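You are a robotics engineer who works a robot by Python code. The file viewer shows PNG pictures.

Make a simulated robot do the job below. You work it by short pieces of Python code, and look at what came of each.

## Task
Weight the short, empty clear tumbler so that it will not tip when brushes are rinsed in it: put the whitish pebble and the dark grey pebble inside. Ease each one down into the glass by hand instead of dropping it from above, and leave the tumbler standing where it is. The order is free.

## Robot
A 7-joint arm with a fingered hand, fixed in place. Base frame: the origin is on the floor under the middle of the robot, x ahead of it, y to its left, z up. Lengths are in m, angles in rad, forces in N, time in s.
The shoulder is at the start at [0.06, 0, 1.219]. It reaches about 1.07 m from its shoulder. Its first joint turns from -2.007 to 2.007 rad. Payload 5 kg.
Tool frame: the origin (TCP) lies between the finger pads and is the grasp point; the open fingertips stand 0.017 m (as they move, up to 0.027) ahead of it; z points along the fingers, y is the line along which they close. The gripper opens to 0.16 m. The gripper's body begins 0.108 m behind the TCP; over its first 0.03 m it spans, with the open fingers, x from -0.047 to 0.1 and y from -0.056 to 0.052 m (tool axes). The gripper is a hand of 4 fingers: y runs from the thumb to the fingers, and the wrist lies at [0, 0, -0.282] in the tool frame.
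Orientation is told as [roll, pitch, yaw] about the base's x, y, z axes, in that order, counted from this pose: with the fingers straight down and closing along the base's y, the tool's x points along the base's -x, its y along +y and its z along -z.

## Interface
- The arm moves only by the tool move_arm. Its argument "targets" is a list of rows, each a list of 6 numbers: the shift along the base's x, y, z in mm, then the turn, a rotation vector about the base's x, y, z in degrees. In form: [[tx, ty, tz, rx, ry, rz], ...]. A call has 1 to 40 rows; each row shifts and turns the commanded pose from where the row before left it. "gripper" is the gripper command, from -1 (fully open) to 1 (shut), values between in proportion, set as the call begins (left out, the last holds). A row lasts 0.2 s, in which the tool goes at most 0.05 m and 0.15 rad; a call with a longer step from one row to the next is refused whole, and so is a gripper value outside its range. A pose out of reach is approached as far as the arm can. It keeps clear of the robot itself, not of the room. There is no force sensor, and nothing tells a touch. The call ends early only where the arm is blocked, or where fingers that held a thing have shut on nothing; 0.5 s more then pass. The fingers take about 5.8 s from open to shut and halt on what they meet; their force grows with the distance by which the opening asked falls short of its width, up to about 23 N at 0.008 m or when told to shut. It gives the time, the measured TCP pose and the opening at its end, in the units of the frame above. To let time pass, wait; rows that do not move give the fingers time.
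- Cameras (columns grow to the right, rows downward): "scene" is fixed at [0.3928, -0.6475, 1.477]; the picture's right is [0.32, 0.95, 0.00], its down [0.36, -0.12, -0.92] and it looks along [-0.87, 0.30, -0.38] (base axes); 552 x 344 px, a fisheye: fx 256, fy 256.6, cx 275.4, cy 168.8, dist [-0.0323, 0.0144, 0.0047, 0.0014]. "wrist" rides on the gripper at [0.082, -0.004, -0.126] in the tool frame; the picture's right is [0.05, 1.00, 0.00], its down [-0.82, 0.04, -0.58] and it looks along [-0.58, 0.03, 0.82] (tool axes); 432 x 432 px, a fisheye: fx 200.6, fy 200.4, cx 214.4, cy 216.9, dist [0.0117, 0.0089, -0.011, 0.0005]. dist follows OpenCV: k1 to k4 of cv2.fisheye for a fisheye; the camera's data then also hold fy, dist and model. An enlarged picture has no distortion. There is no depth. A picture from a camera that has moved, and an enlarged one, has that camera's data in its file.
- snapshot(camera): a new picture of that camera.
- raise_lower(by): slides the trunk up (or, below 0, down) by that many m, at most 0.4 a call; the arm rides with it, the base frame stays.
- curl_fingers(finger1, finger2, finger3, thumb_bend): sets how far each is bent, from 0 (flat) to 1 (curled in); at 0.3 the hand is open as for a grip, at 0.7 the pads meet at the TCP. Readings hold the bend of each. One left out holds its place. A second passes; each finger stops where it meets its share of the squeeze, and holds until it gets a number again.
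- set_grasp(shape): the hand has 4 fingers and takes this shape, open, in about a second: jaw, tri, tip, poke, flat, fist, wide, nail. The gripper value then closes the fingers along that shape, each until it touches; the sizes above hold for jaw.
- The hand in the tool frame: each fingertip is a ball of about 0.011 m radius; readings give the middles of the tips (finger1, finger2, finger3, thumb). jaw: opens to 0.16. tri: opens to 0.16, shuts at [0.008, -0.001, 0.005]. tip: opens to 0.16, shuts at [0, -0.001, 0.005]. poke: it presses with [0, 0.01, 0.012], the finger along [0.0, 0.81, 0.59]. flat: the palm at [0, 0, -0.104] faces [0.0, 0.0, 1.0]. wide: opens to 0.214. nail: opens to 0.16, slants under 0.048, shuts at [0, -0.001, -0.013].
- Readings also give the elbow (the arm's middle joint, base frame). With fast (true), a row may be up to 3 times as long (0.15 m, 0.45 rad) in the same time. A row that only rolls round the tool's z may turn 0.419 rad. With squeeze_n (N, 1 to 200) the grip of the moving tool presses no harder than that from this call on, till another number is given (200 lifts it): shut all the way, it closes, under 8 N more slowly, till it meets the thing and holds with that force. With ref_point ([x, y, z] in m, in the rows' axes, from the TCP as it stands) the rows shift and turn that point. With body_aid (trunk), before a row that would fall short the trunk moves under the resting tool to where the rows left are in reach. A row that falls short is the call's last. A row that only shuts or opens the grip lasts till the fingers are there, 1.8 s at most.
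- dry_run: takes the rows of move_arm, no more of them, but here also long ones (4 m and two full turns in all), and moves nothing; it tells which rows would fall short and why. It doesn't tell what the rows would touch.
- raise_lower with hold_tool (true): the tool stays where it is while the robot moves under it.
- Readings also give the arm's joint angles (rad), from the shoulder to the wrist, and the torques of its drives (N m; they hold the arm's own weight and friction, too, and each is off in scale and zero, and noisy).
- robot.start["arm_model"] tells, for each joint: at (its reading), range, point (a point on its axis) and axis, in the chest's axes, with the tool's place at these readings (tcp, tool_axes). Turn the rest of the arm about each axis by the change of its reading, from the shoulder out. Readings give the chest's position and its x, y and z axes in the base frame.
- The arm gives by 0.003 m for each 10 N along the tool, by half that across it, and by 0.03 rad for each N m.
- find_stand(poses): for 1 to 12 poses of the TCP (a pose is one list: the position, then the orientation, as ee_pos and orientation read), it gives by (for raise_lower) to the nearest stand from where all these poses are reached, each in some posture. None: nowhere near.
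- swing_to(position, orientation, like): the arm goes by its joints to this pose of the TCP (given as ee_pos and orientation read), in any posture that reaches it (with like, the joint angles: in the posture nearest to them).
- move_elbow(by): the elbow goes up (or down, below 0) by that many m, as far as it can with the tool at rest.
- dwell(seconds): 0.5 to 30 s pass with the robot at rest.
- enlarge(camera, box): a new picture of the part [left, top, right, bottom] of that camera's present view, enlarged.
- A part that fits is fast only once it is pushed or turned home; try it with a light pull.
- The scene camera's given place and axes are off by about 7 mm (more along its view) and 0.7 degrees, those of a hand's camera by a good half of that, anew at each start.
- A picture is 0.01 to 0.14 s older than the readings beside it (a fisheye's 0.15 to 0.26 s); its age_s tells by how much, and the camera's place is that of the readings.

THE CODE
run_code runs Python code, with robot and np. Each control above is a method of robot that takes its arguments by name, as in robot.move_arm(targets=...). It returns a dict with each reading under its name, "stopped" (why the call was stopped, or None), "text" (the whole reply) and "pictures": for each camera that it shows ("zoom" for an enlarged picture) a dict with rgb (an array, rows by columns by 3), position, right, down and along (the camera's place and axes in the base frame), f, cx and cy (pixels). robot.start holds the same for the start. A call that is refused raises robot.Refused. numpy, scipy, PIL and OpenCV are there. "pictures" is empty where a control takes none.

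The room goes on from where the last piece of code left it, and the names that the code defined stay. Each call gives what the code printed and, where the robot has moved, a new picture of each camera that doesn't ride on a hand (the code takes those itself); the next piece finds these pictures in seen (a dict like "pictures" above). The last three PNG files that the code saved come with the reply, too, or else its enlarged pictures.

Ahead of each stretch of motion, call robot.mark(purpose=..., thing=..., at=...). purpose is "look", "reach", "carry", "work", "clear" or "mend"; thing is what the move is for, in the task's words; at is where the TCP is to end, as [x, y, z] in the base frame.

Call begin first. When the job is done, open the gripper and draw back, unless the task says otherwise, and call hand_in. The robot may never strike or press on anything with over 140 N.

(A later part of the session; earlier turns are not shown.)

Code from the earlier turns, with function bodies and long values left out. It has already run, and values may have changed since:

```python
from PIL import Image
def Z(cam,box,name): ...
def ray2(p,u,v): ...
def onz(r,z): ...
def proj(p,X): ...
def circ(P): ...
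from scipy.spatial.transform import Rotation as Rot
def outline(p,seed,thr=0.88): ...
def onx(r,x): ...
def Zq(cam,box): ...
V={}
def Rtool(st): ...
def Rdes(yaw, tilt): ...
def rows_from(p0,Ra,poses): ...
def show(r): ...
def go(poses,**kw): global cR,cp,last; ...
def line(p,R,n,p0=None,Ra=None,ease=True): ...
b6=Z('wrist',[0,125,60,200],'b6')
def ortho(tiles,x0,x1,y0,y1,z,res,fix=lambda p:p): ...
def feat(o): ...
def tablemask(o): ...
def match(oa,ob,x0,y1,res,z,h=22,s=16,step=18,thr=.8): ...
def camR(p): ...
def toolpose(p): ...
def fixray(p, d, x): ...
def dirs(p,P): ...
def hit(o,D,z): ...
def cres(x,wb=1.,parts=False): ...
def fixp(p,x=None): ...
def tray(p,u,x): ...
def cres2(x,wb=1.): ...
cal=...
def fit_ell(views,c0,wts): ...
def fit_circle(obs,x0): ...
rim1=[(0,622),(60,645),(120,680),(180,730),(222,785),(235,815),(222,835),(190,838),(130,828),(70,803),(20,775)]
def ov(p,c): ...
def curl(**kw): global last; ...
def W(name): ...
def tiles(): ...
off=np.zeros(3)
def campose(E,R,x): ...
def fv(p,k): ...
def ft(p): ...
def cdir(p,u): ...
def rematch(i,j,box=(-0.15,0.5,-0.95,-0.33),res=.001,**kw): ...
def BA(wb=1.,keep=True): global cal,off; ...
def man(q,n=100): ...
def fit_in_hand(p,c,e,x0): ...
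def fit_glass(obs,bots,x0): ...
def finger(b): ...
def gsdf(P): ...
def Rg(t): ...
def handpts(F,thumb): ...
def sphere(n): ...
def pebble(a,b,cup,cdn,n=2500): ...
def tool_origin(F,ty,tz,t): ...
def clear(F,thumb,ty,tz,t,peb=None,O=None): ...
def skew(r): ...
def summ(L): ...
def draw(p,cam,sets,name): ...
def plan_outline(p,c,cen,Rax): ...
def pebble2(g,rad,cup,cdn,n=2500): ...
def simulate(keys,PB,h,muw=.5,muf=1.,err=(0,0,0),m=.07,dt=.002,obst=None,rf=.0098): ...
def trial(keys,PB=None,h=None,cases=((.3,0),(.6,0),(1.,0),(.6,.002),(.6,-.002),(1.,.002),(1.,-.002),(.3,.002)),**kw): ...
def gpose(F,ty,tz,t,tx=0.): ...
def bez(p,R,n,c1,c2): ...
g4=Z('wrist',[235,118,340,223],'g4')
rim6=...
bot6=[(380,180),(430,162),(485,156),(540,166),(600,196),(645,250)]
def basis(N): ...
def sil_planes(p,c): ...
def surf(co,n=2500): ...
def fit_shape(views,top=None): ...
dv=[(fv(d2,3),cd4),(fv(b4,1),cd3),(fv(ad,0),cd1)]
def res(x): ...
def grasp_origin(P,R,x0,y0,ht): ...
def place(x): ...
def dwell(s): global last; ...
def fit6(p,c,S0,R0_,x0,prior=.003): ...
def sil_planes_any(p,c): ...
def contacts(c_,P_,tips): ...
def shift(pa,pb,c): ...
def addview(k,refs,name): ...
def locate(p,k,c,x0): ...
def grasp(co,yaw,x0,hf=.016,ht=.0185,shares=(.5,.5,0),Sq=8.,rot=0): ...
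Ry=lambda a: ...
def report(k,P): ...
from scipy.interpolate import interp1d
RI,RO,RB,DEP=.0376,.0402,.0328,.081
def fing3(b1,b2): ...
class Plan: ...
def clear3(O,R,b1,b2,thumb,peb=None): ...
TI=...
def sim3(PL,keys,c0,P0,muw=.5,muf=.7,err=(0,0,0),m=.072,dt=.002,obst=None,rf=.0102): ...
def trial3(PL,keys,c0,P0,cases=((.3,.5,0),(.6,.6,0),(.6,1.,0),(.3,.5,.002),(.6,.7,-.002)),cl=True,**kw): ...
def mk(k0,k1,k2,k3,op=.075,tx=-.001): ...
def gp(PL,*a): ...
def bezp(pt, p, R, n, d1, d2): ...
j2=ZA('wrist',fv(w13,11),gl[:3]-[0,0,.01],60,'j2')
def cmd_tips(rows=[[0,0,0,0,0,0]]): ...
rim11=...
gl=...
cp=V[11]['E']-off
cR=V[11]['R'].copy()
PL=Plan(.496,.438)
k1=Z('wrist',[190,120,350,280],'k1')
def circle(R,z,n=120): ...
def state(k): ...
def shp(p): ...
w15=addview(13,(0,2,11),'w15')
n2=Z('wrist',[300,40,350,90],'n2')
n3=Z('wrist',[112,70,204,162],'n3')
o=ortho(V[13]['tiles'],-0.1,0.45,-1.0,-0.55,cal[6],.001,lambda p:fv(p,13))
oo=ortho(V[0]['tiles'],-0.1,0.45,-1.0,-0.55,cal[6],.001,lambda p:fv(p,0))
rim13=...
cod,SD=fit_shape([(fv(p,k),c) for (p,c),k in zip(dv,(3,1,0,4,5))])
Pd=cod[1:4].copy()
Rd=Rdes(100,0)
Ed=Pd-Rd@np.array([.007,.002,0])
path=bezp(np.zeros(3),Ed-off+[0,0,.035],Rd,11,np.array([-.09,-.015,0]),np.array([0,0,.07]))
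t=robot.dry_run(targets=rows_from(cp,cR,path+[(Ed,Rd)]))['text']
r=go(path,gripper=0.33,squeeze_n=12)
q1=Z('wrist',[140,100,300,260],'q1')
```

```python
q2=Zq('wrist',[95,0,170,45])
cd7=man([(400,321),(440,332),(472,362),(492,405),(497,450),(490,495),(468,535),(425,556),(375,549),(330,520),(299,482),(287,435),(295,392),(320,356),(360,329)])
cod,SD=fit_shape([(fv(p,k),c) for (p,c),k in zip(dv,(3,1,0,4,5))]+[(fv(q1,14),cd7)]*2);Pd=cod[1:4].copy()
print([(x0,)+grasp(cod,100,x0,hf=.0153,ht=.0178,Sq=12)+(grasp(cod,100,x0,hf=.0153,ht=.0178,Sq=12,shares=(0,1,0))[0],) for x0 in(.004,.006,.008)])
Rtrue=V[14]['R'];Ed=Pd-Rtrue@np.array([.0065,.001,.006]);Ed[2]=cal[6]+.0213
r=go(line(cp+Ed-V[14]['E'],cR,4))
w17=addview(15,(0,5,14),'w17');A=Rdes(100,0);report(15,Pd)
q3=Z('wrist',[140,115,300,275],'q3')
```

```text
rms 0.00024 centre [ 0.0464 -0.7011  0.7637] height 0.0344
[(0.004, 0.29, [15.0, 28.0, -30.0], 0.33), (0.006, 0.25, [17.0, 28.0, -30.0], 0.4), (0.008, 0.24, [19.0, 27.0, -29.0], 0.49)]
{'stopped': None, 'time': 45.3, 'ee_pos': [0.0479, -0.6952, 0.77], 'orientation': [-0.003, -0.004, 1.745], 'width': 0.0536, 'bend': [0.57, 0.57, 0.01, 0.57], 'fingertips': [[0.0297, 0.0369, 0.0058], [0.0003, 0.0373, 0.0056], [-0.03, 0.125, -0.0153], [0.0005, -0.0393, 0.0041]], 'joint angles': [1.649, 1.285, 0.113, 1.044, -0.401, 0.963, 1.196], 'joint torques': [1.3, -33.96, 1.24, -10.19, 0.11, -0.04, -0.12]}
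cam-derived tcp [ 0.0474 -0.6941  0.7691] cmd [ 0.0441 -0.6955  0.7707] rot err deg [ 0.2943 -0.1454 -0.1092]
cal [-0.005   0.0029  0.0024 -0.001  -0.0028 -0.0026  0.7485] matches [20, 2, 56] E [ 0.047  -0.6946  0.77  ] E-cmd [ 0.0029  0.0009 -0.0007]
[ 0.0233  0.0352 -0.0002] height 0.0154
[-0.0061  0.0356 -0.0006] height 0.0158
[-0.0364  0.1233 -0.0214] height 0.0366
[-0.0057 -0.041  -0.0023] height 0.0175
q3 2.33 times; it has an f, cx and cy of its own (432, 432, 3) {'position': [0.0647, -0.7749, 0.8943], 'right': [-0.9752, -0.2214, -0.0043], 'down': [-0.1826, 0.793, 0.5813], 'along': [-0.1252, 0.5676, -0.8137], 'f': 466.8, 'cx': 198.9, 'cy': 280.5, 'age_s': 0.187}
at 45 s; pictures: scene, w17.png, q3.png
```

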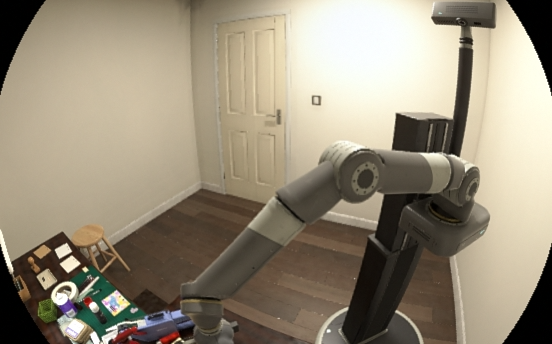

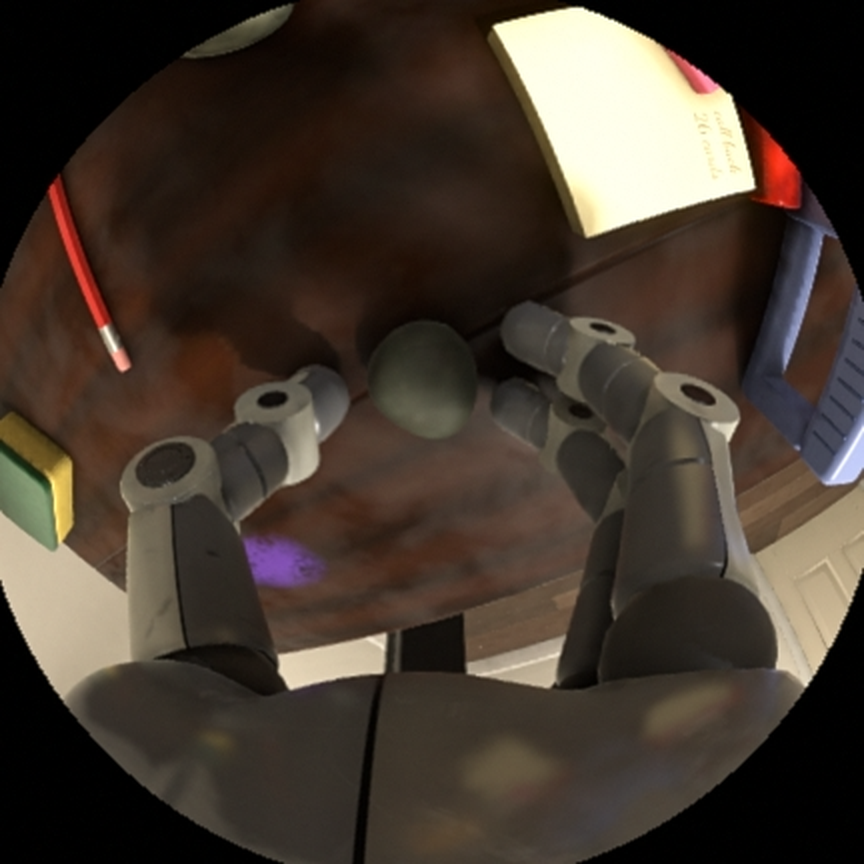

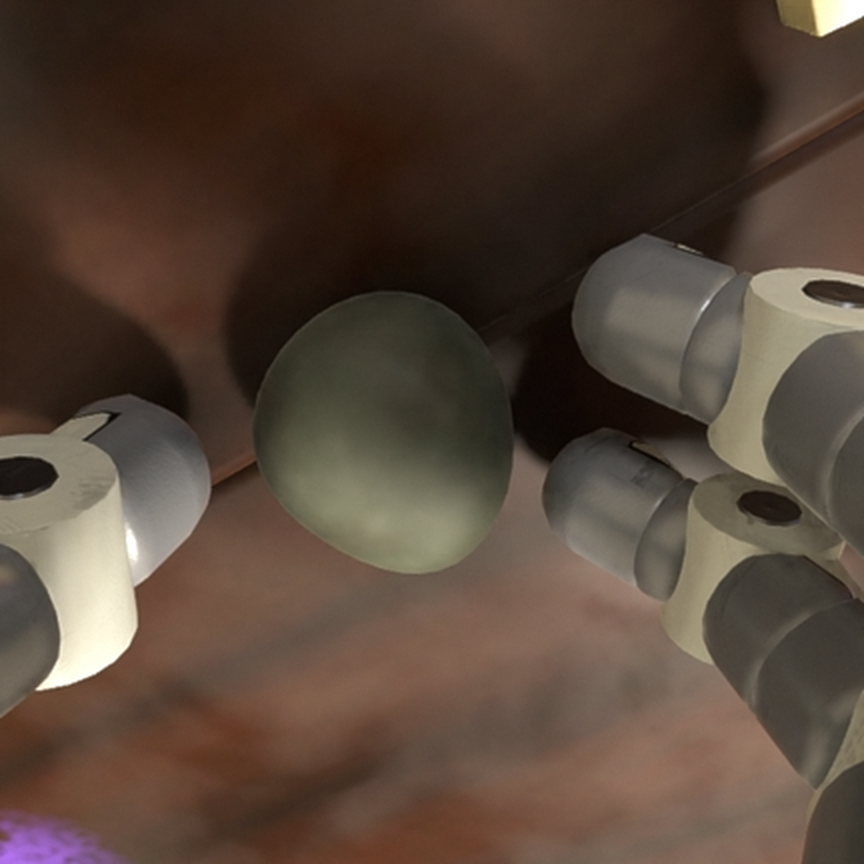

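```python
r=go([(cp,cR)],gripper=1.0)
q4=Z('wrist',[140,115,300,275],'q4')
```

```text
{'stopped': None, 'time': 47.4, 'ee_pos': [0.048, -0.6951, 0.7698], 'orientation': [-0.003, -0.004, 1.745], 'width': 0.0311, 'bend': [0.66, 0.61, 0.1, 0.62], 'fingertips': [[0.0291, 0.019, 0.0058], [-0.0004, 0.0288, 0.0061], [-0.0305, 0.116, -0.0074], [0.0005, -0.0285, 0.004]], 'joint angles': [1.649, 1.283, 0.113, 1.045, -0.401, 0.962, 1.197], 'joint torques': [0.52, -33.74, 0.93, -10.25, -0.06, 0.04, -0.26]}
q4 2.33 times; it has an f, cx and cy of its own (432, 432, 3) {'position': [0.0647, -0.7747, 0.8942], 'right': [-0.9752, -0.2213, -0.0042], 'down': [-0.1825, 0.7932, 0.581], 'along': [-0.1252, 0.5673, -0.8139], 'f': 466.8, 'cx': 198.9, 'cy': 280.5, 'age_s': 0.187}
at 47 s; pictures: scene, q4.png
```

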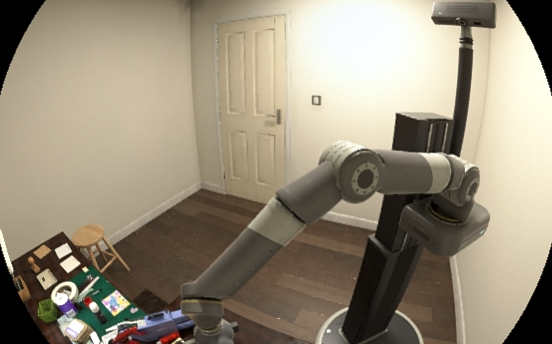

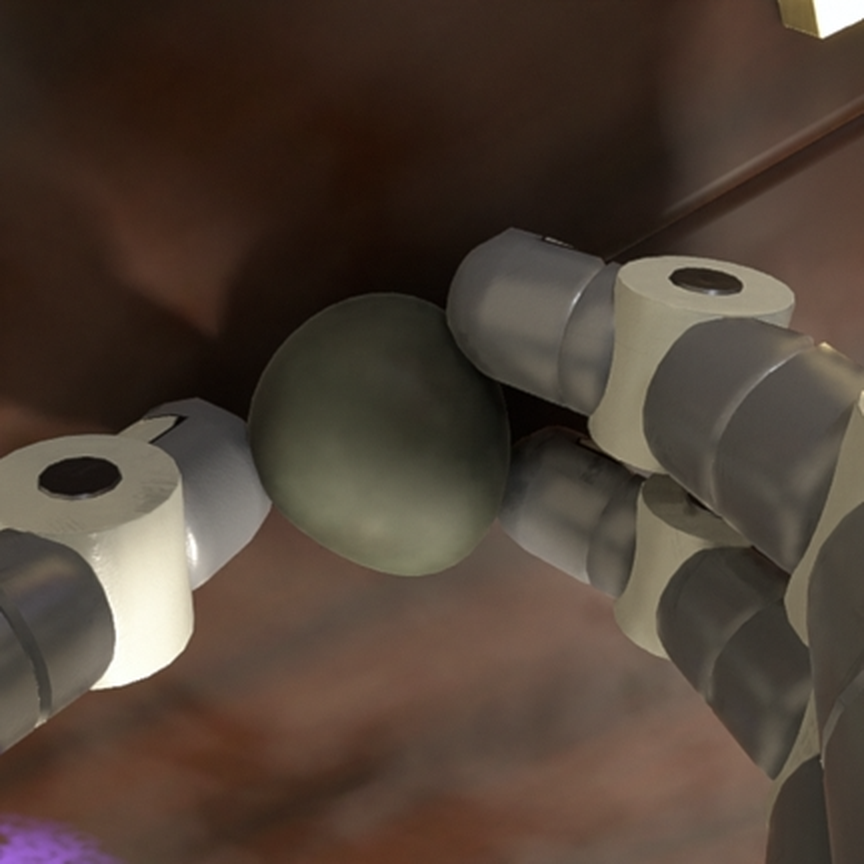

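```python
p0=cp.copy()
robot.mark(purpose='carry',thing='dark grey pebble',at=[0.40,-0.675,0.79])
r=go([(p0+d,cR) for d in([0,0,.002],[0,0,.008],[.004,0,.016],[.014,.002,.021],[.03,.005,.023],[.05,.008,.024],[.066,.01,.025],[.074,.011,.025])])
q5=Z('wrist',[140,115,300,275],'q5')
c_q4=man([(385,292),(428,301),(468,335),(498,385),(510,445),(502,505),(472,552),(415,576),(360,567),(305,535),(265,490),(249,435),(259,380),(290,335),(335,303)])
try: shift(q4,q5,c_q4)
except Exception as e: print('no match')
```

```text
{'stopped': None, 'time': 49.5, 'ee_pos': [0.1195, -0.6843, 0.7943], 'orientation': [-0.002, -0.004, 1.745], 'width': 0.0305, 'bend': [0.66, 0.61, 0.27, 0.62], 'fingertips': [[0.0291, 0.019, 0.0058], [-0.0004, 0.0288, 0.0061], [-0.0301, 0.0946, 0.0051], [-0.0007, -0.0282, 0.0046]], 'joint angles': [1.546, 1.21, 0.112, 1.126, -0.393, 0.953, 1.307], 'joint torques': [0.26, -34.96, 0.74, -9.0, -0.02, 0.04, -0.17]}
q5 2.33 times; it has an f, cx and cy of its own (432, 432, 3) {'position': [0.1373, -0.7641, 0.9189], 'right': [-0.9751, -0.2218, -0.0028], 'down': [-0.1822, 0.7934, 0.5808], 'along': [-0.1266, 0.5667, -0.8141], 'f': 466.8, 'cx': 198.9, 'cy': 280.5, 'age_s': 0.187}
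cc 0.72 shift px [-2.8578 -1.4697] scale 0.97547007 rot 1.2982447
at 50 s; pictures: scene, q5.png
```

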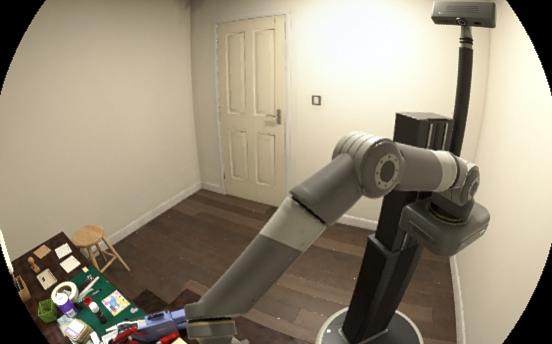

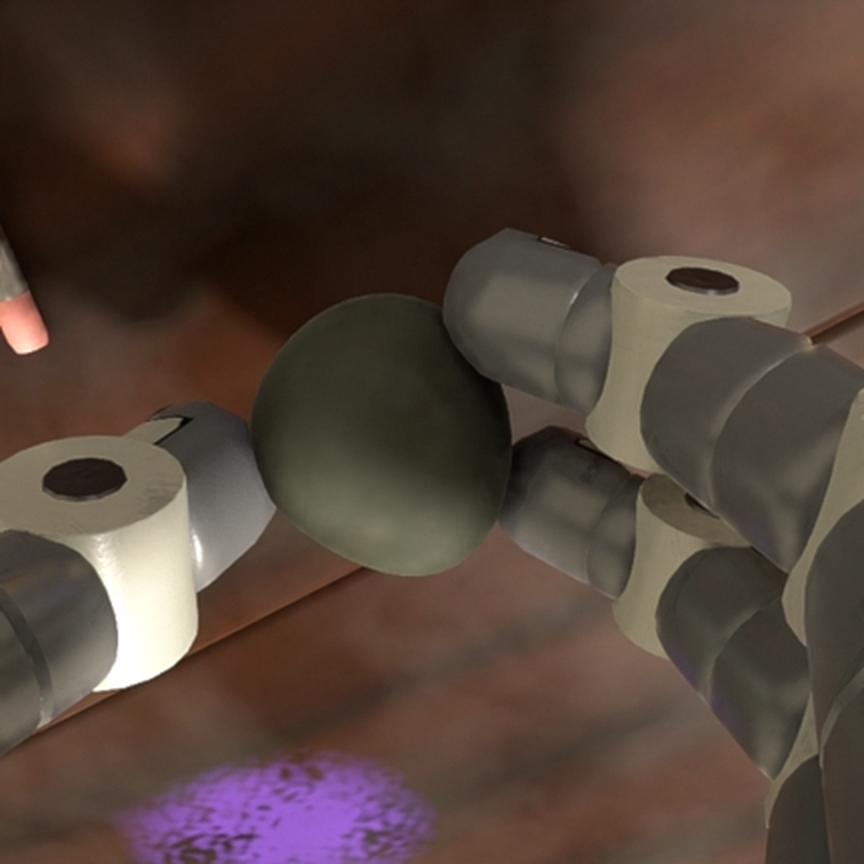

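```python
r=go([(cp,cR)],gripper=0.69)
q6=Z('wrist',[140,115,300,275],'q6')
```

```text
{'stopped': None, 'time': 49.9, 'ee_pos': [0.1195, -0.6843, 0.7946], 'orientation': [-0.003, -0.004, 1.745], 'width': 0.0305, 'bend': [0.66, 0.61, 0.27, 0.62], 'fingertips': [[0.0291, 0.019, 0.0058], [-0.0004, 0.0288, 0.0061], [-0.0301, 0.0946, 0.0051], [-0.0007, -0.0282, 0.0046]], 'joint angles': [1.546, 1.21, 0.112, 1.126, -0.393, 0.953, 1.306], 'joint torques': [-0.43, -34.51, 0.86, -10.87, -0.03, 0.14, -0.12]}
q6 2.33 times; it has an f, cx and cy of its own (432, 432, 3) {'position': [0.1372, -0.7642, 0.9191], 'right': [-0.9751, -0.2219, -0.0037], 'down': [-0.1828, 0.7933, 0.5807], 'along': [-0.1259, 0.5668, -0.8141], 'f': 466.8, 'cx': 198.9, 'cy': 280.5, 'age_s': 0.187}
at 50 s; pictures: scene, q6.png
```

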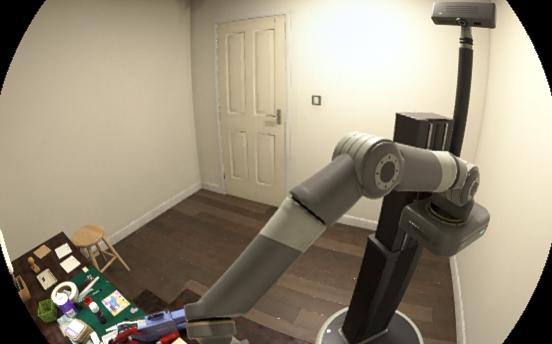

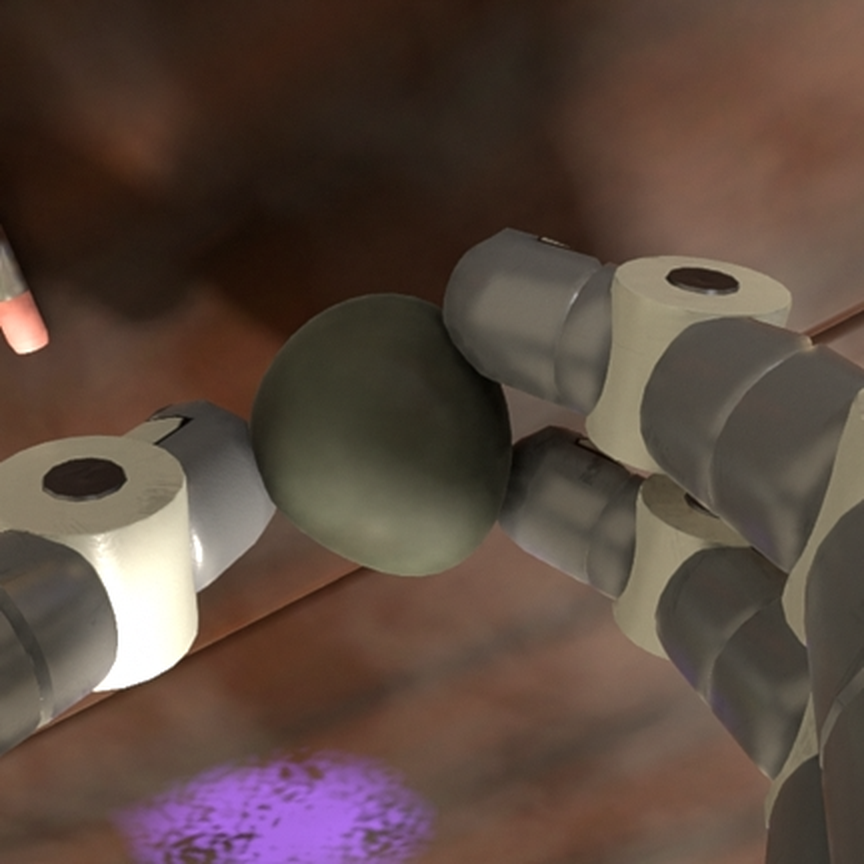

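```python
c_q6=man([(388,292),(430,301),(470,335),(500,385),(512,445),(504,505),(474,552),(418,576),(363,567),(308,535),(268,490),(251,435),(261,380),(292,335),(337,303)])
cD,PD=fit6(ft(q6),c_q6,SD-cod[1:4],V[15]['R'].T,[.006,.001,.006]);contacts(cD,PD,last['fingertips'])
print(onx(ray2(ft(q6),703,279),.0415),finger(.657)[:3].ravel(),onx(ray2(ft(q6),84,478),.014))
_bs=np.linspace(.27,.7,44);FI=interp1d(_bs,np.array([finger(b) for b in _bs]),axis=0)
F3A=np.array([[.125,-.015],[.1095,-.0345],[.083,-.066],[.037,-.108]]);F3B=np.array([[.0946,.005],[.0895,-.019],[.073,-.057],[.037,-.108]])
def f3clear(O,R,F3):
    s=np.linspace(0,1,15)[:,None];F3=np.c_[np.full(4,-.03),F3];P=O+np.vstack([F3[l]*(1-s)+F3[l+1]*s for l in range(3)])@R.T
    return round(1000*(gsdf(P)[0]-.0115).min().item(),1),round(1000*(P[:,2].min().item()-.011+.092),1)
bW=lambda Wd:0.7-Wd/0.4-.0025
def poseW(Wd,*a): return Plan(bW(Wd),bW(Wd)).pose(*a)
print('hand-over search')
for t in(32,36,40):
  for tx,ty in((-.002,-.002),(-.002,-.004),(-.004,-.004)):
    for tz in np.arange(.02,-.03,-.0005):
        O,R=poseW(.038,tx,ty,tz,t);c=clear3(O,R,bW(.038),bW(.038),TI(.61),cD+PD)
        if c[:3].min()<2.5 or c[-2]<1.5: break
    print(t,tx,ty,'tz',round(tz,4),c.round(1),'peb',O+R@cD,f3clear(O,R,F3B))
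```

```text
c [0.0069 0.0015 0.0058] rot [-0.1505 -0.3794 -6.3688] rms 0.00013
   -3.2 [ 0.6636  0.7279 -0.1727]
   -3.1 [-0.1349  0.9783 -0.1575]
   -3.2 [-0.3595 -0.9272 -0.105 ]
[ 0.0415  0.038  -0.0117] [ 0.0191  0.0064  0.0378 -0.0099  0.0539 -0.0481] [ 0.014  -0.0379 -0.019 ]
code28:6: RuntimeWarning: The iteration is not making good progress, as measured by the 
 improvement from the last ten iterations.
  q=fsolve(lambda q:fk(q)[2]-[y,.0064],[.55,.5]);j1,j2,t=fk(q);return np.array([t,j2,j1,B])
hand-over search
32 -0.002 -0.002 tz 0.003 [  2.3   3.8  27.4 116.5  47.2  51.8   6.2   0.8] peb [ 0.0061 -0.0258  0.0186] (18.8, 51.0)
32 -0.002 -0.004 tz 0.0015 [  2.4   3.9  26.8 115.   45.2  50.3   4.1  -0.7] peb [ 0.0061 -0.0278  0.0171] (17.3, 49.5)
32 -0.004 -0.004 tz 0.003 [  2.5   5.6  28.  116.5  44.5  51.8   5.7   0.8] peb [ 0.0041 -0.0278  0.0186] (16.0, 51.0)
36 -0.002 -0.002 tz 0.005 [  2.3   3.6  31.8 121.9  46.8  47.5   9.6   4. ] peb [ 0.0061 -0.0247  0.0223] (17.0, 49.2)
36 -0.002 -0.004 tz 0.0035 [  2.2   3.6  31.  120.4  44.9  46.    7.4   2.5] peb [ 0.0061 -0.0267  0.0208] (15.6, 47.7)
36 -0.004 -0.004 tz 0.005 [  2.5   5.3  32.2 121.9  44.1  47.5   9.2   4. ] peb [ 0.0041 -0.0267  0.0223] (14.2, 49.2)
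40 -0.002 -0.002 tz 0.007 [  2.2   3.4  36.3 127.2  45.4  43.3  12.8   7.1] peb [ 0.0061 -0.0234  0.0258] (15.0, 47.5)
40 -0.002 -0.004 tz 0.006 [  2.5   3.6  35.7 126.2  43.7  42.3  11.1   6.1] peb [ 0.0061 -0.0254  0.0248] (13.6, 46.5)
40 -0.004 -0.004 tz 0.007 [  2.5   4.9  36.6 127.2  42.7  43.3  12.5   7.1] peb [ 0.0041 -0.0254  0.0258] (12.2, 47.5)
at 50 s; pictures: none, as the robot has not moved
```

```python
def build(W1,b10,b20,hand,path,W2,lag=0.,dt=.1,hold=.9):
    # hand: (tx,ty,tz,t,q); path: [(time,tx,ty,tz,t,q)] of the actual tips while the opening ramps from W1 to W2
    P0=Plan(bW(W1),bW(W1));keys=[]
    for T in np.arange(0,hold+1e-6,.1): keys.append((T,*hand,0,max(bW(W1),b10-.069*T),max(bW(W1),b20-.069*T),.6))
    pa=np.array([(0,*hand)]+list(path))
    for T in np.arange(dt,pa[-1,0]+.5,dt):
        a=[np.interp(T,pa[:,0],pa[:,i]) for i in range(1,6)];Wn=min(W2,W1+.0276*T);Wa=np.clip(W1+.0276*(T-lag),W1,W2)
        O,R=poseW(Wn,*a);m=O+R@P0.mid;keys.append((hold+T,*m,a[3],a[4],0,bW(Wa),bW(Wa),bW(Wa)))
    return P0,keys
def minclear(P0,keys):
    C=np.array([clear3(*P0.pose(*k[1:7]),k[7],k[8],TI(np.clip(k[9],.3,.84))) for k in keys]);print('clear min',C.min(0).round(1),'at',[round(keys[i][0].item(),1) for i in C.argmin(0)])
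def evalplan(W1,b10,b20,hand,path,W2,c0,P_0,cases,**kw):
    P0,keys=build(W1,b10,b20,hand,path,W2);O,R=P0.pose(*hand);print('start',clear3(O,R,b10,b20,TI(.62),c0+P_0).round(1),O+R@c0);minclear(P0,keys)
    for muw,muf,ey,lag in cases:
        P0,keys=build(W1,b10,b20,hand,path,W2,lag);L=sim3(P0,keys,c0,P_0,muw,muf,err=np.array([0,ey,0]),**kw);print(muw,muf,ey,lag,'gap',round(sim3.gap0,4),summ(L)[:-8])
    return L
CS=((.25,.5,0,0),(.6,.8,0,0),(.25,.5,.001,-.15),(.6,.8,-.001,.2))
path=[(.6,-.001,-.002,-.008,22,0),(1.2,0,-.003,-.022,18,0),(1.8,0,-.004,-.038,15,1),(2.4,-.001,-.003,-.056,13,2),(2.6,-.001,-.001,-.061,11,2),(3.4,-.001,.0135,-.062,2,2)]
for hand in((-.002,-.001,-.001,26,0),(-.002,-.001,.002,32,0)):
    L=evalplan(.040,.657,.609,hand,path,.134,cD,PD,CS,m=.078)
```

```text
start [  6.8   4.6  19.  106.5  47.5  58.    0.6  -4.6] [ 0.0061 -0.0272  0.0125]
clear min [ 0.2 -0.1 22.5 24.   3.4 28.4] at [2.2, 2.4, 0.0, 4.3, 4.4, 3.5]
0.25 0.5 0 0 gap 0.0 vmax 0.09@3.9 Fwall 0.71@3.2 mom 0.060@1.5 lastcontact t 4.0 bottom -0.080 end [ 0.     -0.0167 -0.0603]
0.6 0.8 0 0 gap 0.0 vmax 0.12@4.1 Fwall 1.76@1.2 mom 0.176@1.2 lastcontact t 4.1 bottom -0.080 end [ 0.0001 -0.0154 -0.0611]
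0.25 0.5 0.001 -0.15 gap 0.0006 vmax 0.11@0.0 Fwall 0.92@1.3 mom 0.085@1.3 lastcontact t 3.8 bottom -0.080 end [ 0.0001 -0.0166 -0.0603]
0.6 0.8 -0.001 0.2 gap -0.0004 vmax 0.46@2.2 Fwall 4.41@1.1 mom 0.449@1.1 lastcontact t 4.3 bottom -0.080 end [-0.0016 -0.0153 -0.0613]
start [  8.6   4.3  25.3 114.9  47.2  51.3   5.9   0.4] [ 0.0061 -0.0257  0.0182]
clear min [ 0.2 -0.1 28.6 24.   3.4 28.4] at [2.2, 2.4, 0.0, 4.3, 4.4, 3.5]
0.25 0.5 0 0 gap 0.0056 vmax 0.31@0.0 Fwall 0.76@3.2 mom 0.066@1.4 lastcontact t 4.0 bottom -0.080 end [-0.0007 -0.0167 -0.0604]
0.6 0.8 0 0 gap 0.0056 vmax 0.29@0.0 Fwall 2.19@1.3 mom 0.219@1.3 lastcontact t 4.1 bottom -0.080 end [-0.0004 -0.0149 -0.0617]
0.25 0.5 0.001 -0.15 gap 0.0061 vmax 0.33@0.0 Fwall 0.93@3.2 mom 0.082@1.2 lastcontact t 3.8 bottom -0.080 end [-0.0002 -0.0166 -0.0604]
0.6 0.8 -0.001 0.2 gap 0.0052 vmax 0.29@0.0 Fwall 3.83@1.2 mom 0.388@1.2 lastcontact t 1.4 bottom -0.009 end [ 0.0046 -0.0309  0.0095]
at 50 s; pictures: none, as the robot has not moved
```

```python
def build(W1,b10,b20,hand,path1,path,W2,lag=0.,dt=.1,hold=.9):
    P0=Plan(bW(W1),bW(W1));keys=[]
    for T in np.arange(0,hold+1e-6,.1): keys.append((T,*hand,0,max(bW(W1),b10-.069*T),max(bW(W1),b20-.069*T),.6))
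    for k in path1: keys.append((hold+k[0],*k[1:],0,bW(W1),bW(W1),bW(W1)))
    T0=keys[-1][0];pa=np.array([(0,*path1[-1][1:])]+list(path))
    if len(path)==0: return P0,keys
    for T in np.arange(dt,pa[-1,0]+.5,dt):
        a=[np.interp(T,pa[:,0],pa[:,i]) for i in range(1,6)];Wn=min(W2,W1+.0276*T);Wa=np.clip(W1+.0276*(T-lag),W1,W2)
        O,R=poseW(Wn,*a);m=O+R@P0.mid;keys.append((T0+T,*m,a[3],a[4],0,bW(Wa),bW(Wa),bW(Wa)))
    return P0,keys
def evalplan(W1,b10,b20,hand,path1,path,W2,c0,P_0,cases,**kw):
    P0,keys=build(W1,b10,b20,hand,path1,path,W2);O,R=P0.pose(*hand);print('start',clear3(O,R,b10,b20,TI(.62),c0+P_0).round(1),O+R@c0);minclear(P0,keys)
    for muw,muf,ey,lag in cases:
        P0,keys=build(W1,b10,b20,hand,path1,path,W2,lag);L=sim3(P0,keys,c0,P_0,muw,muf,err=np.array([0,ey,0]),**kw);print(muw,muf,ey,lag,'gap',round(sim3.gap0,4),summ(L)[:-8])
    return L
# largest tilt that keeps the knuckles 1.2 mm off the glass
for ty in(-.002,0,.002):
    print(ty,[(tz,next((t for t in range(40,-20,-1) if clear3(*poseW(.04,-.001,ty,tz,t),bW(.04),bW(.04),TI(.6))[:2].min()>1.2),None)) for tz in(0,-.003,-.006,-.01,-.015,-.02,-.03)])
CS=((.25,.5,0,0),(.6,.8,0,0),(.25,.5,.0015,0),(.6,.8,-.0015,0),(.9,1.,0,0))
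hand=(-.002,-.001,-.001,26,0)
for path1 in([(.3,-.001,0,-.005,20,0),(.6,-.001,.001,-.011,11,0),(.9,0,.001,-.019,3,0),(1.3,0,-.001,-.031,-1,0),(1.5,0,-.001,-.031,-1,0)],
             [(.3,-.001,-.001,-.005,21,0),(.6,-.001,-.001,-.011,14,0),(.9,0,-.001,-.019,7,0),(1.3,0,-.003,-.031,2,0),(1.5,0,-.003,-.031,2,0)]):
    L=evalplan(.040,.657,.609,hand,path1,[],.134,cD,PD,CS,m=.078)
```

```text
-0.002 [(0, 30), (-0.003, 25), (-0.006, 21), (-0.01, 16), (-0.015, 10), (-0.02, 6), (-0.03, 0)]
0 [(0, 27), (-0.003, 22), (-0.006, 17), (-0.01, 12), (-0.015, 6), (-0.02, 2), (-0.03, -3)]
0.002 [(0, 24), (-0.003, 18), (-0.006, 13), (-0.01, 7), (-0.015, 2), (-0.02, -2), (-0.03, -7)]
start [  6.8   4.6  19.  106.5  47.5  58.    0.6  -4.6] [ 0.0061 -0.0272  0.0125]
Traceback (most recent call last):
  File "code71", line 23, in <module>
    L=evalplan(.040,.657,.609,hand,path1,[],.134,cD,PD,CS,m=.078)
  File "code71", line 12, in evalplan
    P0,keys=build(W1,b10,b20,hand,path1,path,W2);O,R=P0.pose(*hand);print('start',clear3(O,R,b10,b20,TI(.62),c0+P_0).round(1),O+R@c0);minclear(P0,keys)
                                                                                                                                      ~~~~~~~~^^^^^^^^^
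  File "code70", line 11, in minclear
    C=np.array([clear3(*P0.pose(*k[1:7]),k[7],k[8],TI(np.clip(k[9],.3,.84))) for k in keys]);print('clear min',C.min(0).round(1),'at',[round(keys[i][0].item(),1) for i in C.argmin(0)])
                                                                                                                                             ^^^^^^^^^^^^^^^
AttributeError: 'float' object has no attribute 'item'
at 50 s; pictures: none, as the robot has not moved
```

```python
def minclear(P0,keys):
    C=np.array([clear3(*P0.pose(*k[1:7]),k[7],k[8],TI(np.clip(k[9],.3,.84))) for k in keys]);print('clear min',C.min(0).round(1),'at',[round(float(keys[i][0]),1) for i in C.argmin(0)])
for path1 in([(.3,-.001,0,-.005,19,0),(.6,-.001,.001,-.011,9,0),(.9,0,.001,-.019,1,0),(1.3,0,-.001,-.031,-2,0),(1.5,0,-.001,-.031,-2,0)],
             [(.3,-.001,-.001,-.005,21,0),(.6,-.001,-.001,-.011,13,0),(.9,0,-.001,-.019,5,0),(1.3,0,-.003,-.031,1,0),(1.5,0,-.003,-.031,1,0)]):
    L=evalplan(.040,.657,.609,hand,path1,[],.134,cD,PD,CS,m=.078)
path=[(.6,0,-.003,-.040,3,1),(1.2,0,-.003,-.049,6,1),(1.8,0,-.003,-.057,9,2),(2.4,-.001,-.001,-.062,10,2),(3.4,-.001,.0135,-.062,2,2)]
L=evalplan(.040,.657,.609,hand,path1,path,.134,cD,PD,((.25,.5,0,0),(.6,.8,0,0),(.25,.5,.001,-.15),(.6,.8,-.001,.2)),m=.078)
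```

```text
start [  6.8   4.6  19.  106.5  47.5  58.    0.6  -4.6] [ 0.0061 -0.0272  0.0125]
clear min [ 1.   1.9 11.  44.5 37.6 58. ] at [1.5, 2.2, 1.5, 2.2, 2.2, 0.0]
0.25 0.5 0 0 gap 0.0 vmax 0.07@1.2 Fwall 0.75@2.4 mom 0.055@2.4 lastcontact t 2.4 bottom -0.038 end [-0.0003 -0.0214 -0.0179]
0.6 0.8 0 0 gap 0.0 vmax 0.07@0.0 Fwall 0.51@2.4 mom 0.050@0.9 lastcontact t 2.4 bottom -0.037 end [-0.0003 -0.0208 -0.017 ]
0.25 0.5 0.0015 0 gap 0.0007 vmax 0.12@0.0 Fwall 0.89@2.4 mom 0.063@2.4 lastcontact t 2.4 bottom -0.041 end [-0.0005 -0.0213 -0.0203]
0.6 0.8 -0.0015 0 gap -0.0005 vmax 0.09@0.0 Fwall 0.49@2.4 mom 0.037@2.4 lastcontact t 2.4 bottom -0.036 end [-0.0002 -0.0211 -0.0153]
0.9 1.0 0 0 gap 0.0 vmax 0.07@0.0 Fwall 0.46@0.9 mom 0.046@0.9 lastcontact t 2.4 bottom -0.037 end [-0.0003 -0.021  -0.017 ]
start [  6.8   4.6  19.  106.5  47.5  58.    0.6  -4.6] [ 0.0061 -0.0272  0.0125]
clear min [ 1.1  1.8 12.8 48.2 36.2 58. ] at [1.5, 1.8, 1.5, 2.2, 2.2, 0.0]
0.25 0.5 0 0 gap 0.0 vmax 0.07@1.3 Fwall 0.66@2.4 mom 0.051@2.4 lastcontact t 2.4 bottom -0.035 end [-0.0002 -0.0215 -0.0153]
0.6 0.8 0 0 gap 0.0 vmax 0.07@0.0 Fwall 0.50@1.1 mom 0.050@1.1 lastcontact t 2.4 bottom -0.035 end [-0.0002 -0.021  -0.0146]
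0.25 0.5 0.0015 0 gap 0.0007 vmax 0.12@0.0 Fwall 0.76@2.4 mom 0.065@1.3 lastcontact t 2.4 bottom -0.037 end [-0.0004 -0.0215 -0.0173]
0.6 0.8 -0.0015 0 gap -0.0005 vmax 0.09@0.0 Fwall 0.49@1.3 mom 0.049@1.3 lastcontact t 2.4 bottom -0.034 end [-0.0002 -0.0215 -0.0134]
0.9 1.0 0 0 gap 0.0 vmax 0.07@0.0 Fwall 0.55@1.2 mom 0.054@1.2 lastcontact t 2.4 bottom -0.035 end [-0.0001 -0.0211 -0.0145]
start [  6.8   4.6  19.  106.5  47.5  58.    0.6  -4.6] [ 0.0061 -0.0272  0.0125]
clear min [ 0.4 -1.1 12.8 24.   3.4 27.9] at [5.8, 4.2, 1.5, 5.8, 5.9, 4.8]
0.25 0.5 0 0 gap 0.0 vmax 0.08@5.4 Fwall 0.73@4.5 mom 0.051@2.4 lastcontact t 5.4 bottom -0.080 end [-0.0001 -0.0167 -0.0603]
0.6 0.8 0 0 gap 0.0 vmax 0.15@5.5 Fwall 0.50@1.1 mom 0.050@1.1 lastcontact t 5.5 bottom -0.080 end [-0.0007 -0.0155 -0.0612]
0.25 0.5 0.001 -0.15 gap 0.0006 vmax 0.11@0.0 Fwall 0.75@2.4 mom 0.061@1.3 lastcontact t 5.2 bottom -0.080 end [-0.0001 -0.0166 -0.0604]
0.6 0.8 -0.001 0.2 gap -0.0004 vmax 0.17@5.8 Fwall 10.38@2.6 mom 0.793@2.6 lastcontact t 5.8 bottom -0.080 end [-0.0007 -0.0152 -0.0615]
at 50 s; pictures: none, as the robot has not moved
```

```python
YAW=100;W1=.040;PL=Plan(bW(W1),bW(W1))
def gW(Wd,*a): return gp(Plan(bW(Wd),bW(Wd)),*a)
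offg=V[12]['E']-V[12]['cmd']
p,R=gW(W1,-.002,-.001,.007,26);p=p-offg
path=bezp(cD,p,R,13,np.array([.035,0,.09]),np.array([-.05,0,.07]))
Rz=Rot.from_euler('z',YAW,degrees=True).as_matrix()
def toG(q,Rq): return Rz.T@(q+offg-gl[:3]),Rz.T@Rq
print([(clear3(*toG(q,Rq),.657,.609,TI(.62),cD+PD)[[0,1,2,6]].round(0).tolist(),f3clear(*toG(q,Rq),F3B)) for q,Rq in path])
t=robot.dry_run(targets=rows_from(cp,cR,path+[gW(W1,0,-.003,-.031,-3),gW(.134,-.001,.0135,-.062,0,2)]))['text'];print(t)
assert t.startswith('every')
assert min(clear3(*toG(q,Rq),.657,.609,TI(.62),cD+PD)[[0,1,2,6]].min() for q,Rq in path)>5
robot.mark(purpose='carry',thing='dark grey pebble',at=gW(.134,-.001,.0135,-.062,2,2)[0].tolist())
r=go(path)
r1=Z('wrist',[150,110,320,280],'r1')
w18=addview(16,(6,12,13),'w18');state(16)
draw(r1,fv(r1,16),[(circle(RO,gl[2]),(0,255,255),0),(circle(gl[4],cal[6]),(255,255,0),0),(V[16]['E']+(cD+PD)@V[16]['R'].T,(255,0,0),1)],'r1')
```

```text
[([184.0, 199.0, 111.0, 160.0], (223.5, 36.3)), ([176.0, 190.0, 108.0, 151.0], (222.8, 47.7)), ([161.0, 176.0, 104.0, 137.0], (220.0, 62.0)), ([140.0, 155.0, 96.0, 116.0], (213.9, 77.2)), ([116.0, 129.0, 76.0, 93.0], (198.7, 91.1)), ([89.0, 102.0, 55.0, 70.0], (168.3, 101.6)), ([64.0, 75.0, 45.0, 52.0], (136.0, 107.2)), ([45.0, 51.0, 49.0, 40.0], (104.2, 107.1)), ([34.0, 33.0, 50.0, 35.0], (75.1, 101.4)), ([30.0, 23.0, 44.0, 32.0], (50.8, 91.3)), ([25.0, 19.0, 36.0, 25.0], (33.9, 79.3)), ([17.0, 13.0, 30.0, 14.0], (24.8, 68.2)), ([10.0, 10.0, 26.0, 8.0], (20.7, 61.4))]
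every row is in reach
fingertips at the last pose, as now bent (base frame): [[0.39, -0.705, 0.779], [0.375, -0.677, 0.778], [0.305, -0.658, 0.779], [0.431, -0.667, 0.78]]
{'stopped': None, 'time': 52.9, 'ee_pos': [0.366, -0.6824, 0.8695], 'orientation': [-0.451, -0.006, 1.745], 'width': 0.0305, 'bend': [0.66, 0.61, 0.27, 0.62], 'fingertips': [[0.0291, 0.019, 0.0058], [-0.0004, 0.0288, 0.0061], [-0.0301, 0.0946, 0.0051], [-0.0007, -0.0282, 0.0046]], 'joint angles': [1.484, 1.271, 0.386, 0.92, -0.204, 1.133, 1.237], 'joint torques': [1.01, -36.11, 5.4, -10.81, 0.76, 0.18, -0.16]}
r1 2.12 times; it has an f, cx and cy of its own (432, 432, 3) {'position': [0.3301, -0.7731, 0.9825], 'right': [-0.8769, -0.2031, -0.4355], 'down': [-0.4254, 0.7498, 0.5068], 'along': [0.2236, 0.6297, -0.744], 'f': 425.7, 'cx': 156.5, 'cy': 278.9, 'age_s': 0.187}
cam-derived tcp [ 0.3664 -0.6828  0.8683] cmd [ 0.3634 -0.6828  0.8682] rot err deg [ 0.3012  0.2619 -0.0131]
cal [-0.0049  0.0029  0.0023 -0.0009 -0.0027 -0.0025  0.7487] matches [56, 44, 38] E [ 0.365  -0.6819  0.8681] E-cmd [ 0.0016  0.0009 -0.0001]
tips mid in glass frame [-0.0026 -0.0011  0.008 ] rot err [ 0.2702  0.2573 -0.0922]
at 53 s; pictures: scene, w18.png, r1.png
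```

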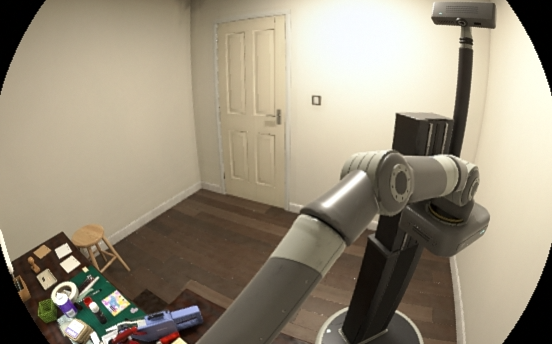

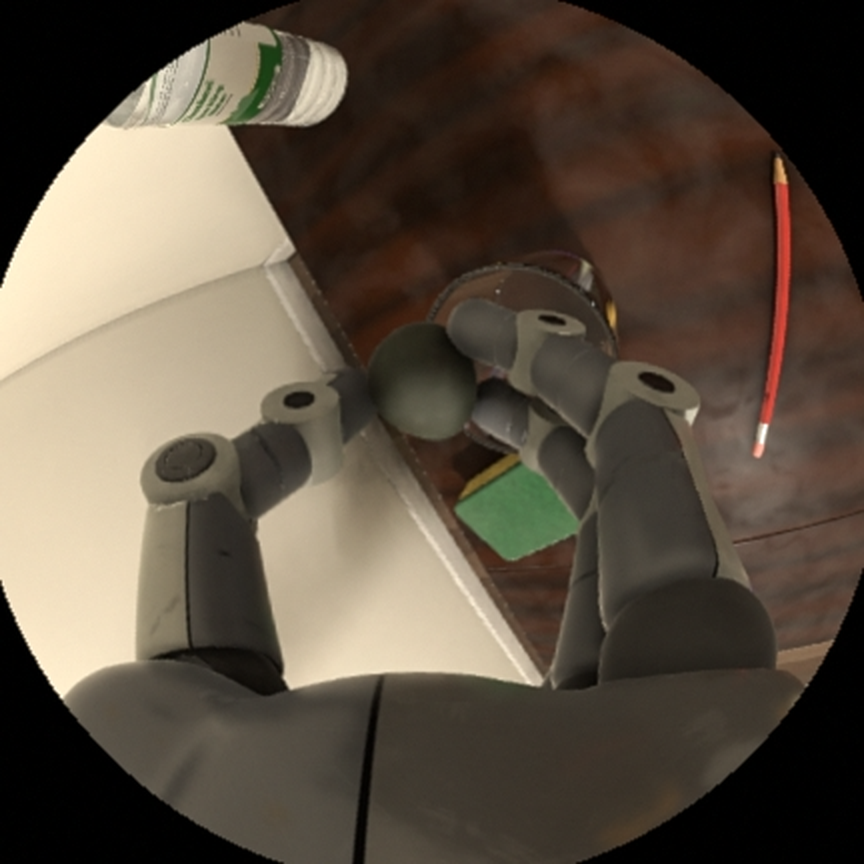

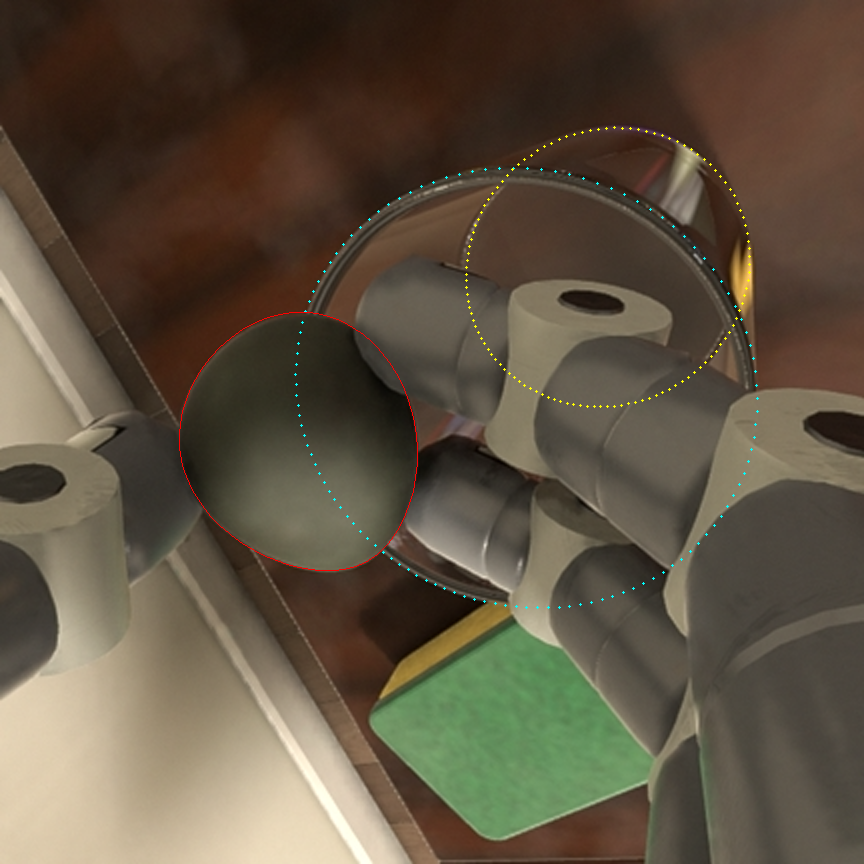

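```python
rim12=[(267,335),(275,280),(305,225),(350,183),(420,148),(520,128),(620,142),(700,188),(755,260),(776,335),(768,395),(280,410),(315,462),(380,516)]
rim16=[(308,310),(330,260),(370,217),(430,183),(510,168),(590,180),(660,217),(715,275),(748,345),(753,385),(385,550),(440,585),(505,604)]
gl=fit_glass([(fv(b6,1),rim1),(fv(g4,6),rim6),(fv(j2,11),rim11),(fv(k1,12),rim12*2),(fv(n3,13),rim13),(fv(r1,16),rim16*3)],[(fv(g4,6),bot6)],gl)
RO=gl[3];RI=RO-.0026;state(16)
for t in(16,19,22,26):
  for tx,ty in((-.002,0),(-.002,.002),(-.004,.001)):
    for tz in np.arange(.02,-.03,-.0002):
        O,R=poseW(W1,tx,ty,tz,t);c=clear3(O,R,bW(W1),bW(W1),TI(.62),cD+PD)
        if c[:3].min()<1.3 or c[-2]<.8: break
    print(t,tx,ty,'tz',round(tz,4),c.round(1),'peb',O+R@cD)
hand=(-.0025,.001,-.003,19,0)
path1=[(.3,-.001,.001,-.008,12,0),(.6,-.0005,.0005,-.015,4,0),(1.0,0,-.002,-.031,-1,0),(1.2,0,-.002,-.031,-1,0)]
L=evalplan(.040,.657,.609,hand,path1,[],.134,cD,PD,CS+((.15,.4,.001,0),),m=.078)
PDthin=PD*[1,1,.86]
L=evalplan(.040,.657,.609,hand,path1,[],.134,cD,PDthin,CS[:3],m=.07)
```

```text
glass [ 0.3414 -0.6986  0.841   0.04    0.0347] 0.0004011562061582425
tips mid in glass frame [-0.0025 -0.0009  0.0077] rot err [ 0.2702  0.2573 -0.0922]
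16 -0.002 0 tz 0.0046 [  8.8  10.1  17.5 100.7  51.9  80.3   0.7  -2.7] peb [ 0.0061 -0.0282  0.0133]
16 -0.002 0.002 tz 0.0036 [ 7.   8.2 15.5 99.7 53.4 79.3  0.6 -3.7] peb [ 0.0061 -0.0262  0.0123]
16 -0.004 0.001 tz 0.0038 [ 6.9  9.5 16.  99.9 51.8 79.5  0.7 -3.5] peb [ 0.0041 -0.0272  0.0125]
19 -0.002 0 tz 0.0028 [  6.1   7.4  17.8 102.4  50.9  73.4   0.6  -3.3] peb [ 0.0061 -0.0277  0.013 ]
19 -0.002 0.002 tz 0.0018 [  4.3   5.6  15.8 101.4  52.4  72.4   0.7  -4.3] peb [ 0.0061 -0.0257  0.012 ]
19 -0.004 0.001 tz 0.002 [  4.3   6.9  16.3 101.6  50.8  72.6   0.8  -4.1] peb [ 0.0041 -0.0267  0.0122]
22 -0.002 0 tz 0.001 [  3.5   5.   18.  104.1  49.8  66.6   0.6  -4. ] peb [ 0.0061 -0.0271  0.0126]
22 -0.002 0.002 tz 0.0 [  1.6   3.   16.1 103.1  51.2  65.6   0.8  -5. ] peb [ 0.0061 -0.0251  0.0116]
22 -0.004 0.001 tz 0.0 [  1.4   4.3  16.4 103.1  49.5  65.6   0.7  -5. ] peb [ 0.0041 -0.0261  0.0116]
26 -0.002 0 tz 0.0 [  1.2   2.8  19.5 107.5  48.8  59.    1.9  -3.6] peb [ 0.0061 -0.0262  0.0135]
26 -0.002 0.002 tz 0.0014 [  1.2   2.5  19.9 108.9  50.8  60.4   4.   -2.2] peb [ 0.0061 -0.0242  0.0149]
26 -0.004 0.001 tz 0.0018 [  1.3   4.   20.5 109.3  49.2  60.8   4.3  -1.8] peb [ 0.0041 -0.0252  0.0153]
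start [ 6.3  4.7 12.6 96.6 49.7 67.6 -1.3 -9.1] [ 0.0056 -0.0267  0.0072]
clear min [ 0.9  2.  12.  45.8 37.  67.6] at [0.9, 1.9, 1.2, 1.9, 1.9, 0.0]
0.25 0.5 0 0 gap -0.0012 vmax 0.15@0.0 Fwall 0.72@2.1 mom 0.055@2.1 lastcontact t 2.1 bottom -0.037 end [-0.0004 -0.0213 -0.0164]
0.6 0.8 0 0 gap -0.0012 vmax 0.15@0.0 Fwall 0.53@2.1 mom 0.046@0.9 lastcontact t 2.1 bottom -0.036 end [-0.0004 -0.0209 -0.0156]
0.25 0.5 0.0015 0 gap -0.0013 vmax 0.16@0.0 Fwall 0.85@2.1 mom 0.063@2.1 lastcontact t 2.1 bottom -0.038 end [-0.0007 -0.0213 -0.0184]
0.6 0.8 -0.0015 0 gap -0.0013 vmax 0.14@0.0 Fwall 0.53@2.1 mom 0.041@2.1 lastcontact t 2.1 bottom -0.034 end [-0.0003 -0.0213 -0.0142]
0.9 1.0 0 0 gap -0.0012 vmax 0.15@0.0 Fwall 0.45@2.1 mom 0.044@0.9 lastcontact t 2.1 bottom -0.036 end [-0.0004 -0.0211 -0.0157]
0.15 0.4 0.001 0 gap -0.0013 vmax 0.16@0.0 Fwall 1.11@2.0 mom 0.083@2.0 lastcontact t 2.1 bottom -0.038 end [-0.0005 -0.0213 -0.0177]
start [ 6.3  4.7 12.6 96.6 49.7 67.6 -1.2 -7.4] [ 0.0056 -0.0267  0.0072]
clear min [ 0.9  2.  12.  45.8 37.  67.6] at [0.9, 1.9, 1.2, 1.9, 1.9, 0.0]
0.25 0.5 0 0 gap -0.0012 vmax 1.03@0.8 Fwall 0.57@0.6 mom 0.052@0.6 lastcontact t 0.7 bottom -0.028 end [-0.002   0.0012 -0.064 ]
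0.6 0.8 0 0 gap -0.0012 vmax 0.15@0.0 Fwall 0.49@2.1 mom 0.036@0.9 lastcontact t 2.1 bottom -0.041 end [-0.0007 -0.0225 -0.0207]
0.25 0.5 0.0015 0 gap -0.0011 vmax 1.02@0.6 Fwall 0.57@0.3 mom 0.053@0.3 lastcontact t 0.5 bottom -0.027 end [ 0.0013  0.0015 -0.064 ]
at 53 s; pictures: none, as the robot has not moved
```

```python
hand=(-.002,-.0015,0,27,0)
path1=[(.3,-.001,-.0015,-.005,20,0),(.6,-.0005,-.002,-.011,13,0),(.9,0,-.003,-.019,6,0),(1.3,0,-.005,-.031,2,0),(1.5,0,-.005,-.031,2,0)]
L=evalplan(.040,.657,.609,hand,path1,[],.134,cD,PD,CS,m=.078)
L=evalplan(.040,.657,.609,hand,path1,[],.134,cD,PDthin,CS[:3],m=.07)
```

```text
start [  6.8   5.1  20.7 108.4  47.3  57.4   1.6  -3.3] [ 0.0061 -0.0275  0.014 ]
clear min [ 1.8  2.5 14.  49.5 35.  57.4] at [0.9, 1.5, 1.5, 2.2, 2.2, 0.0]
0.25 0.5 0 0 gap 0.0012 vmax 0.14@0.0 Fwall 0.76@2.3 mom 0.071@1.3 lastcontact t 2.4 bottom -0.033 end [-0.0005 -0.0215 -0.013 ]
0.6 0.8 0 0 gap 0.0012 vmax 0.13@0.0 Fwall 0.51@2.4 mom 0.049@1.0 lastcontact t 2.4 bottom -0.033 end [-0.0004 -0.0214 -0.0129]
0.25 0.5 0.0015 0 gap 0.0017 vmax 0.18@0.0 Fwall 0.77@2.4 mom 0.061@1.3 lastcontact t 2.4 bottom -0.034 end [-0.0004 -0.0215 -0.0147]
0.6 0.8 -0.0015 0 gap 0.0005 vmax 0.10@0.0 Fwall 1.28@1.3 mom 0.128@1.3 lastcontact t 2.4 bottom -0.031 end [-0.0004 -0.0215 -0.0115]
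0.9 1.0 0 0 gap 0.0012 vmax 0.12@0.0 Fwall 0.43@1.0 mom 0.044@1.0 lastcontact t 2.4 bottom -0.033 end [-0.0005 -0.0215 -0.0128]
start [  6.8   5.1  20.7 108.4  47.3  57.4   3.5  -1.8] [ 0.0061 -0.0275  0.014 ]
clear min [ 1.8  2.5 14.  49.5 35.  57.4] at [0.9, 1.5, 1.5, 2.2, 2.2, 0.0]
0.25 0.5 0 0 gap 0.0032 vmax 0.22@0.0 Fwall 1.15@2.3 mom 0.087@2.3 lastcontact t 2.4 bottom -0.035 end [-0.0007 -0.022  -0.016 ]
0.6 0.8 0 0 gap 0.0032 vmax 0.22@0.0 Fwall 0.39@2.4 mom 0.032@0.9 lastcontact t 2.4 bottom -0.035 end [-0.0005 -0.0228 -0.0153]
0.25 0.5 0.0015 0 gap 0.0037 vmax 1.04@0.9 Fwall 0.54@0.6 mom 0.051@0.6 lastcontact t 0.8 bottom -0.027 end [-0.0015  0.001  -0.0641]
at 53 s; pictures: none, as the robot has not moved
```

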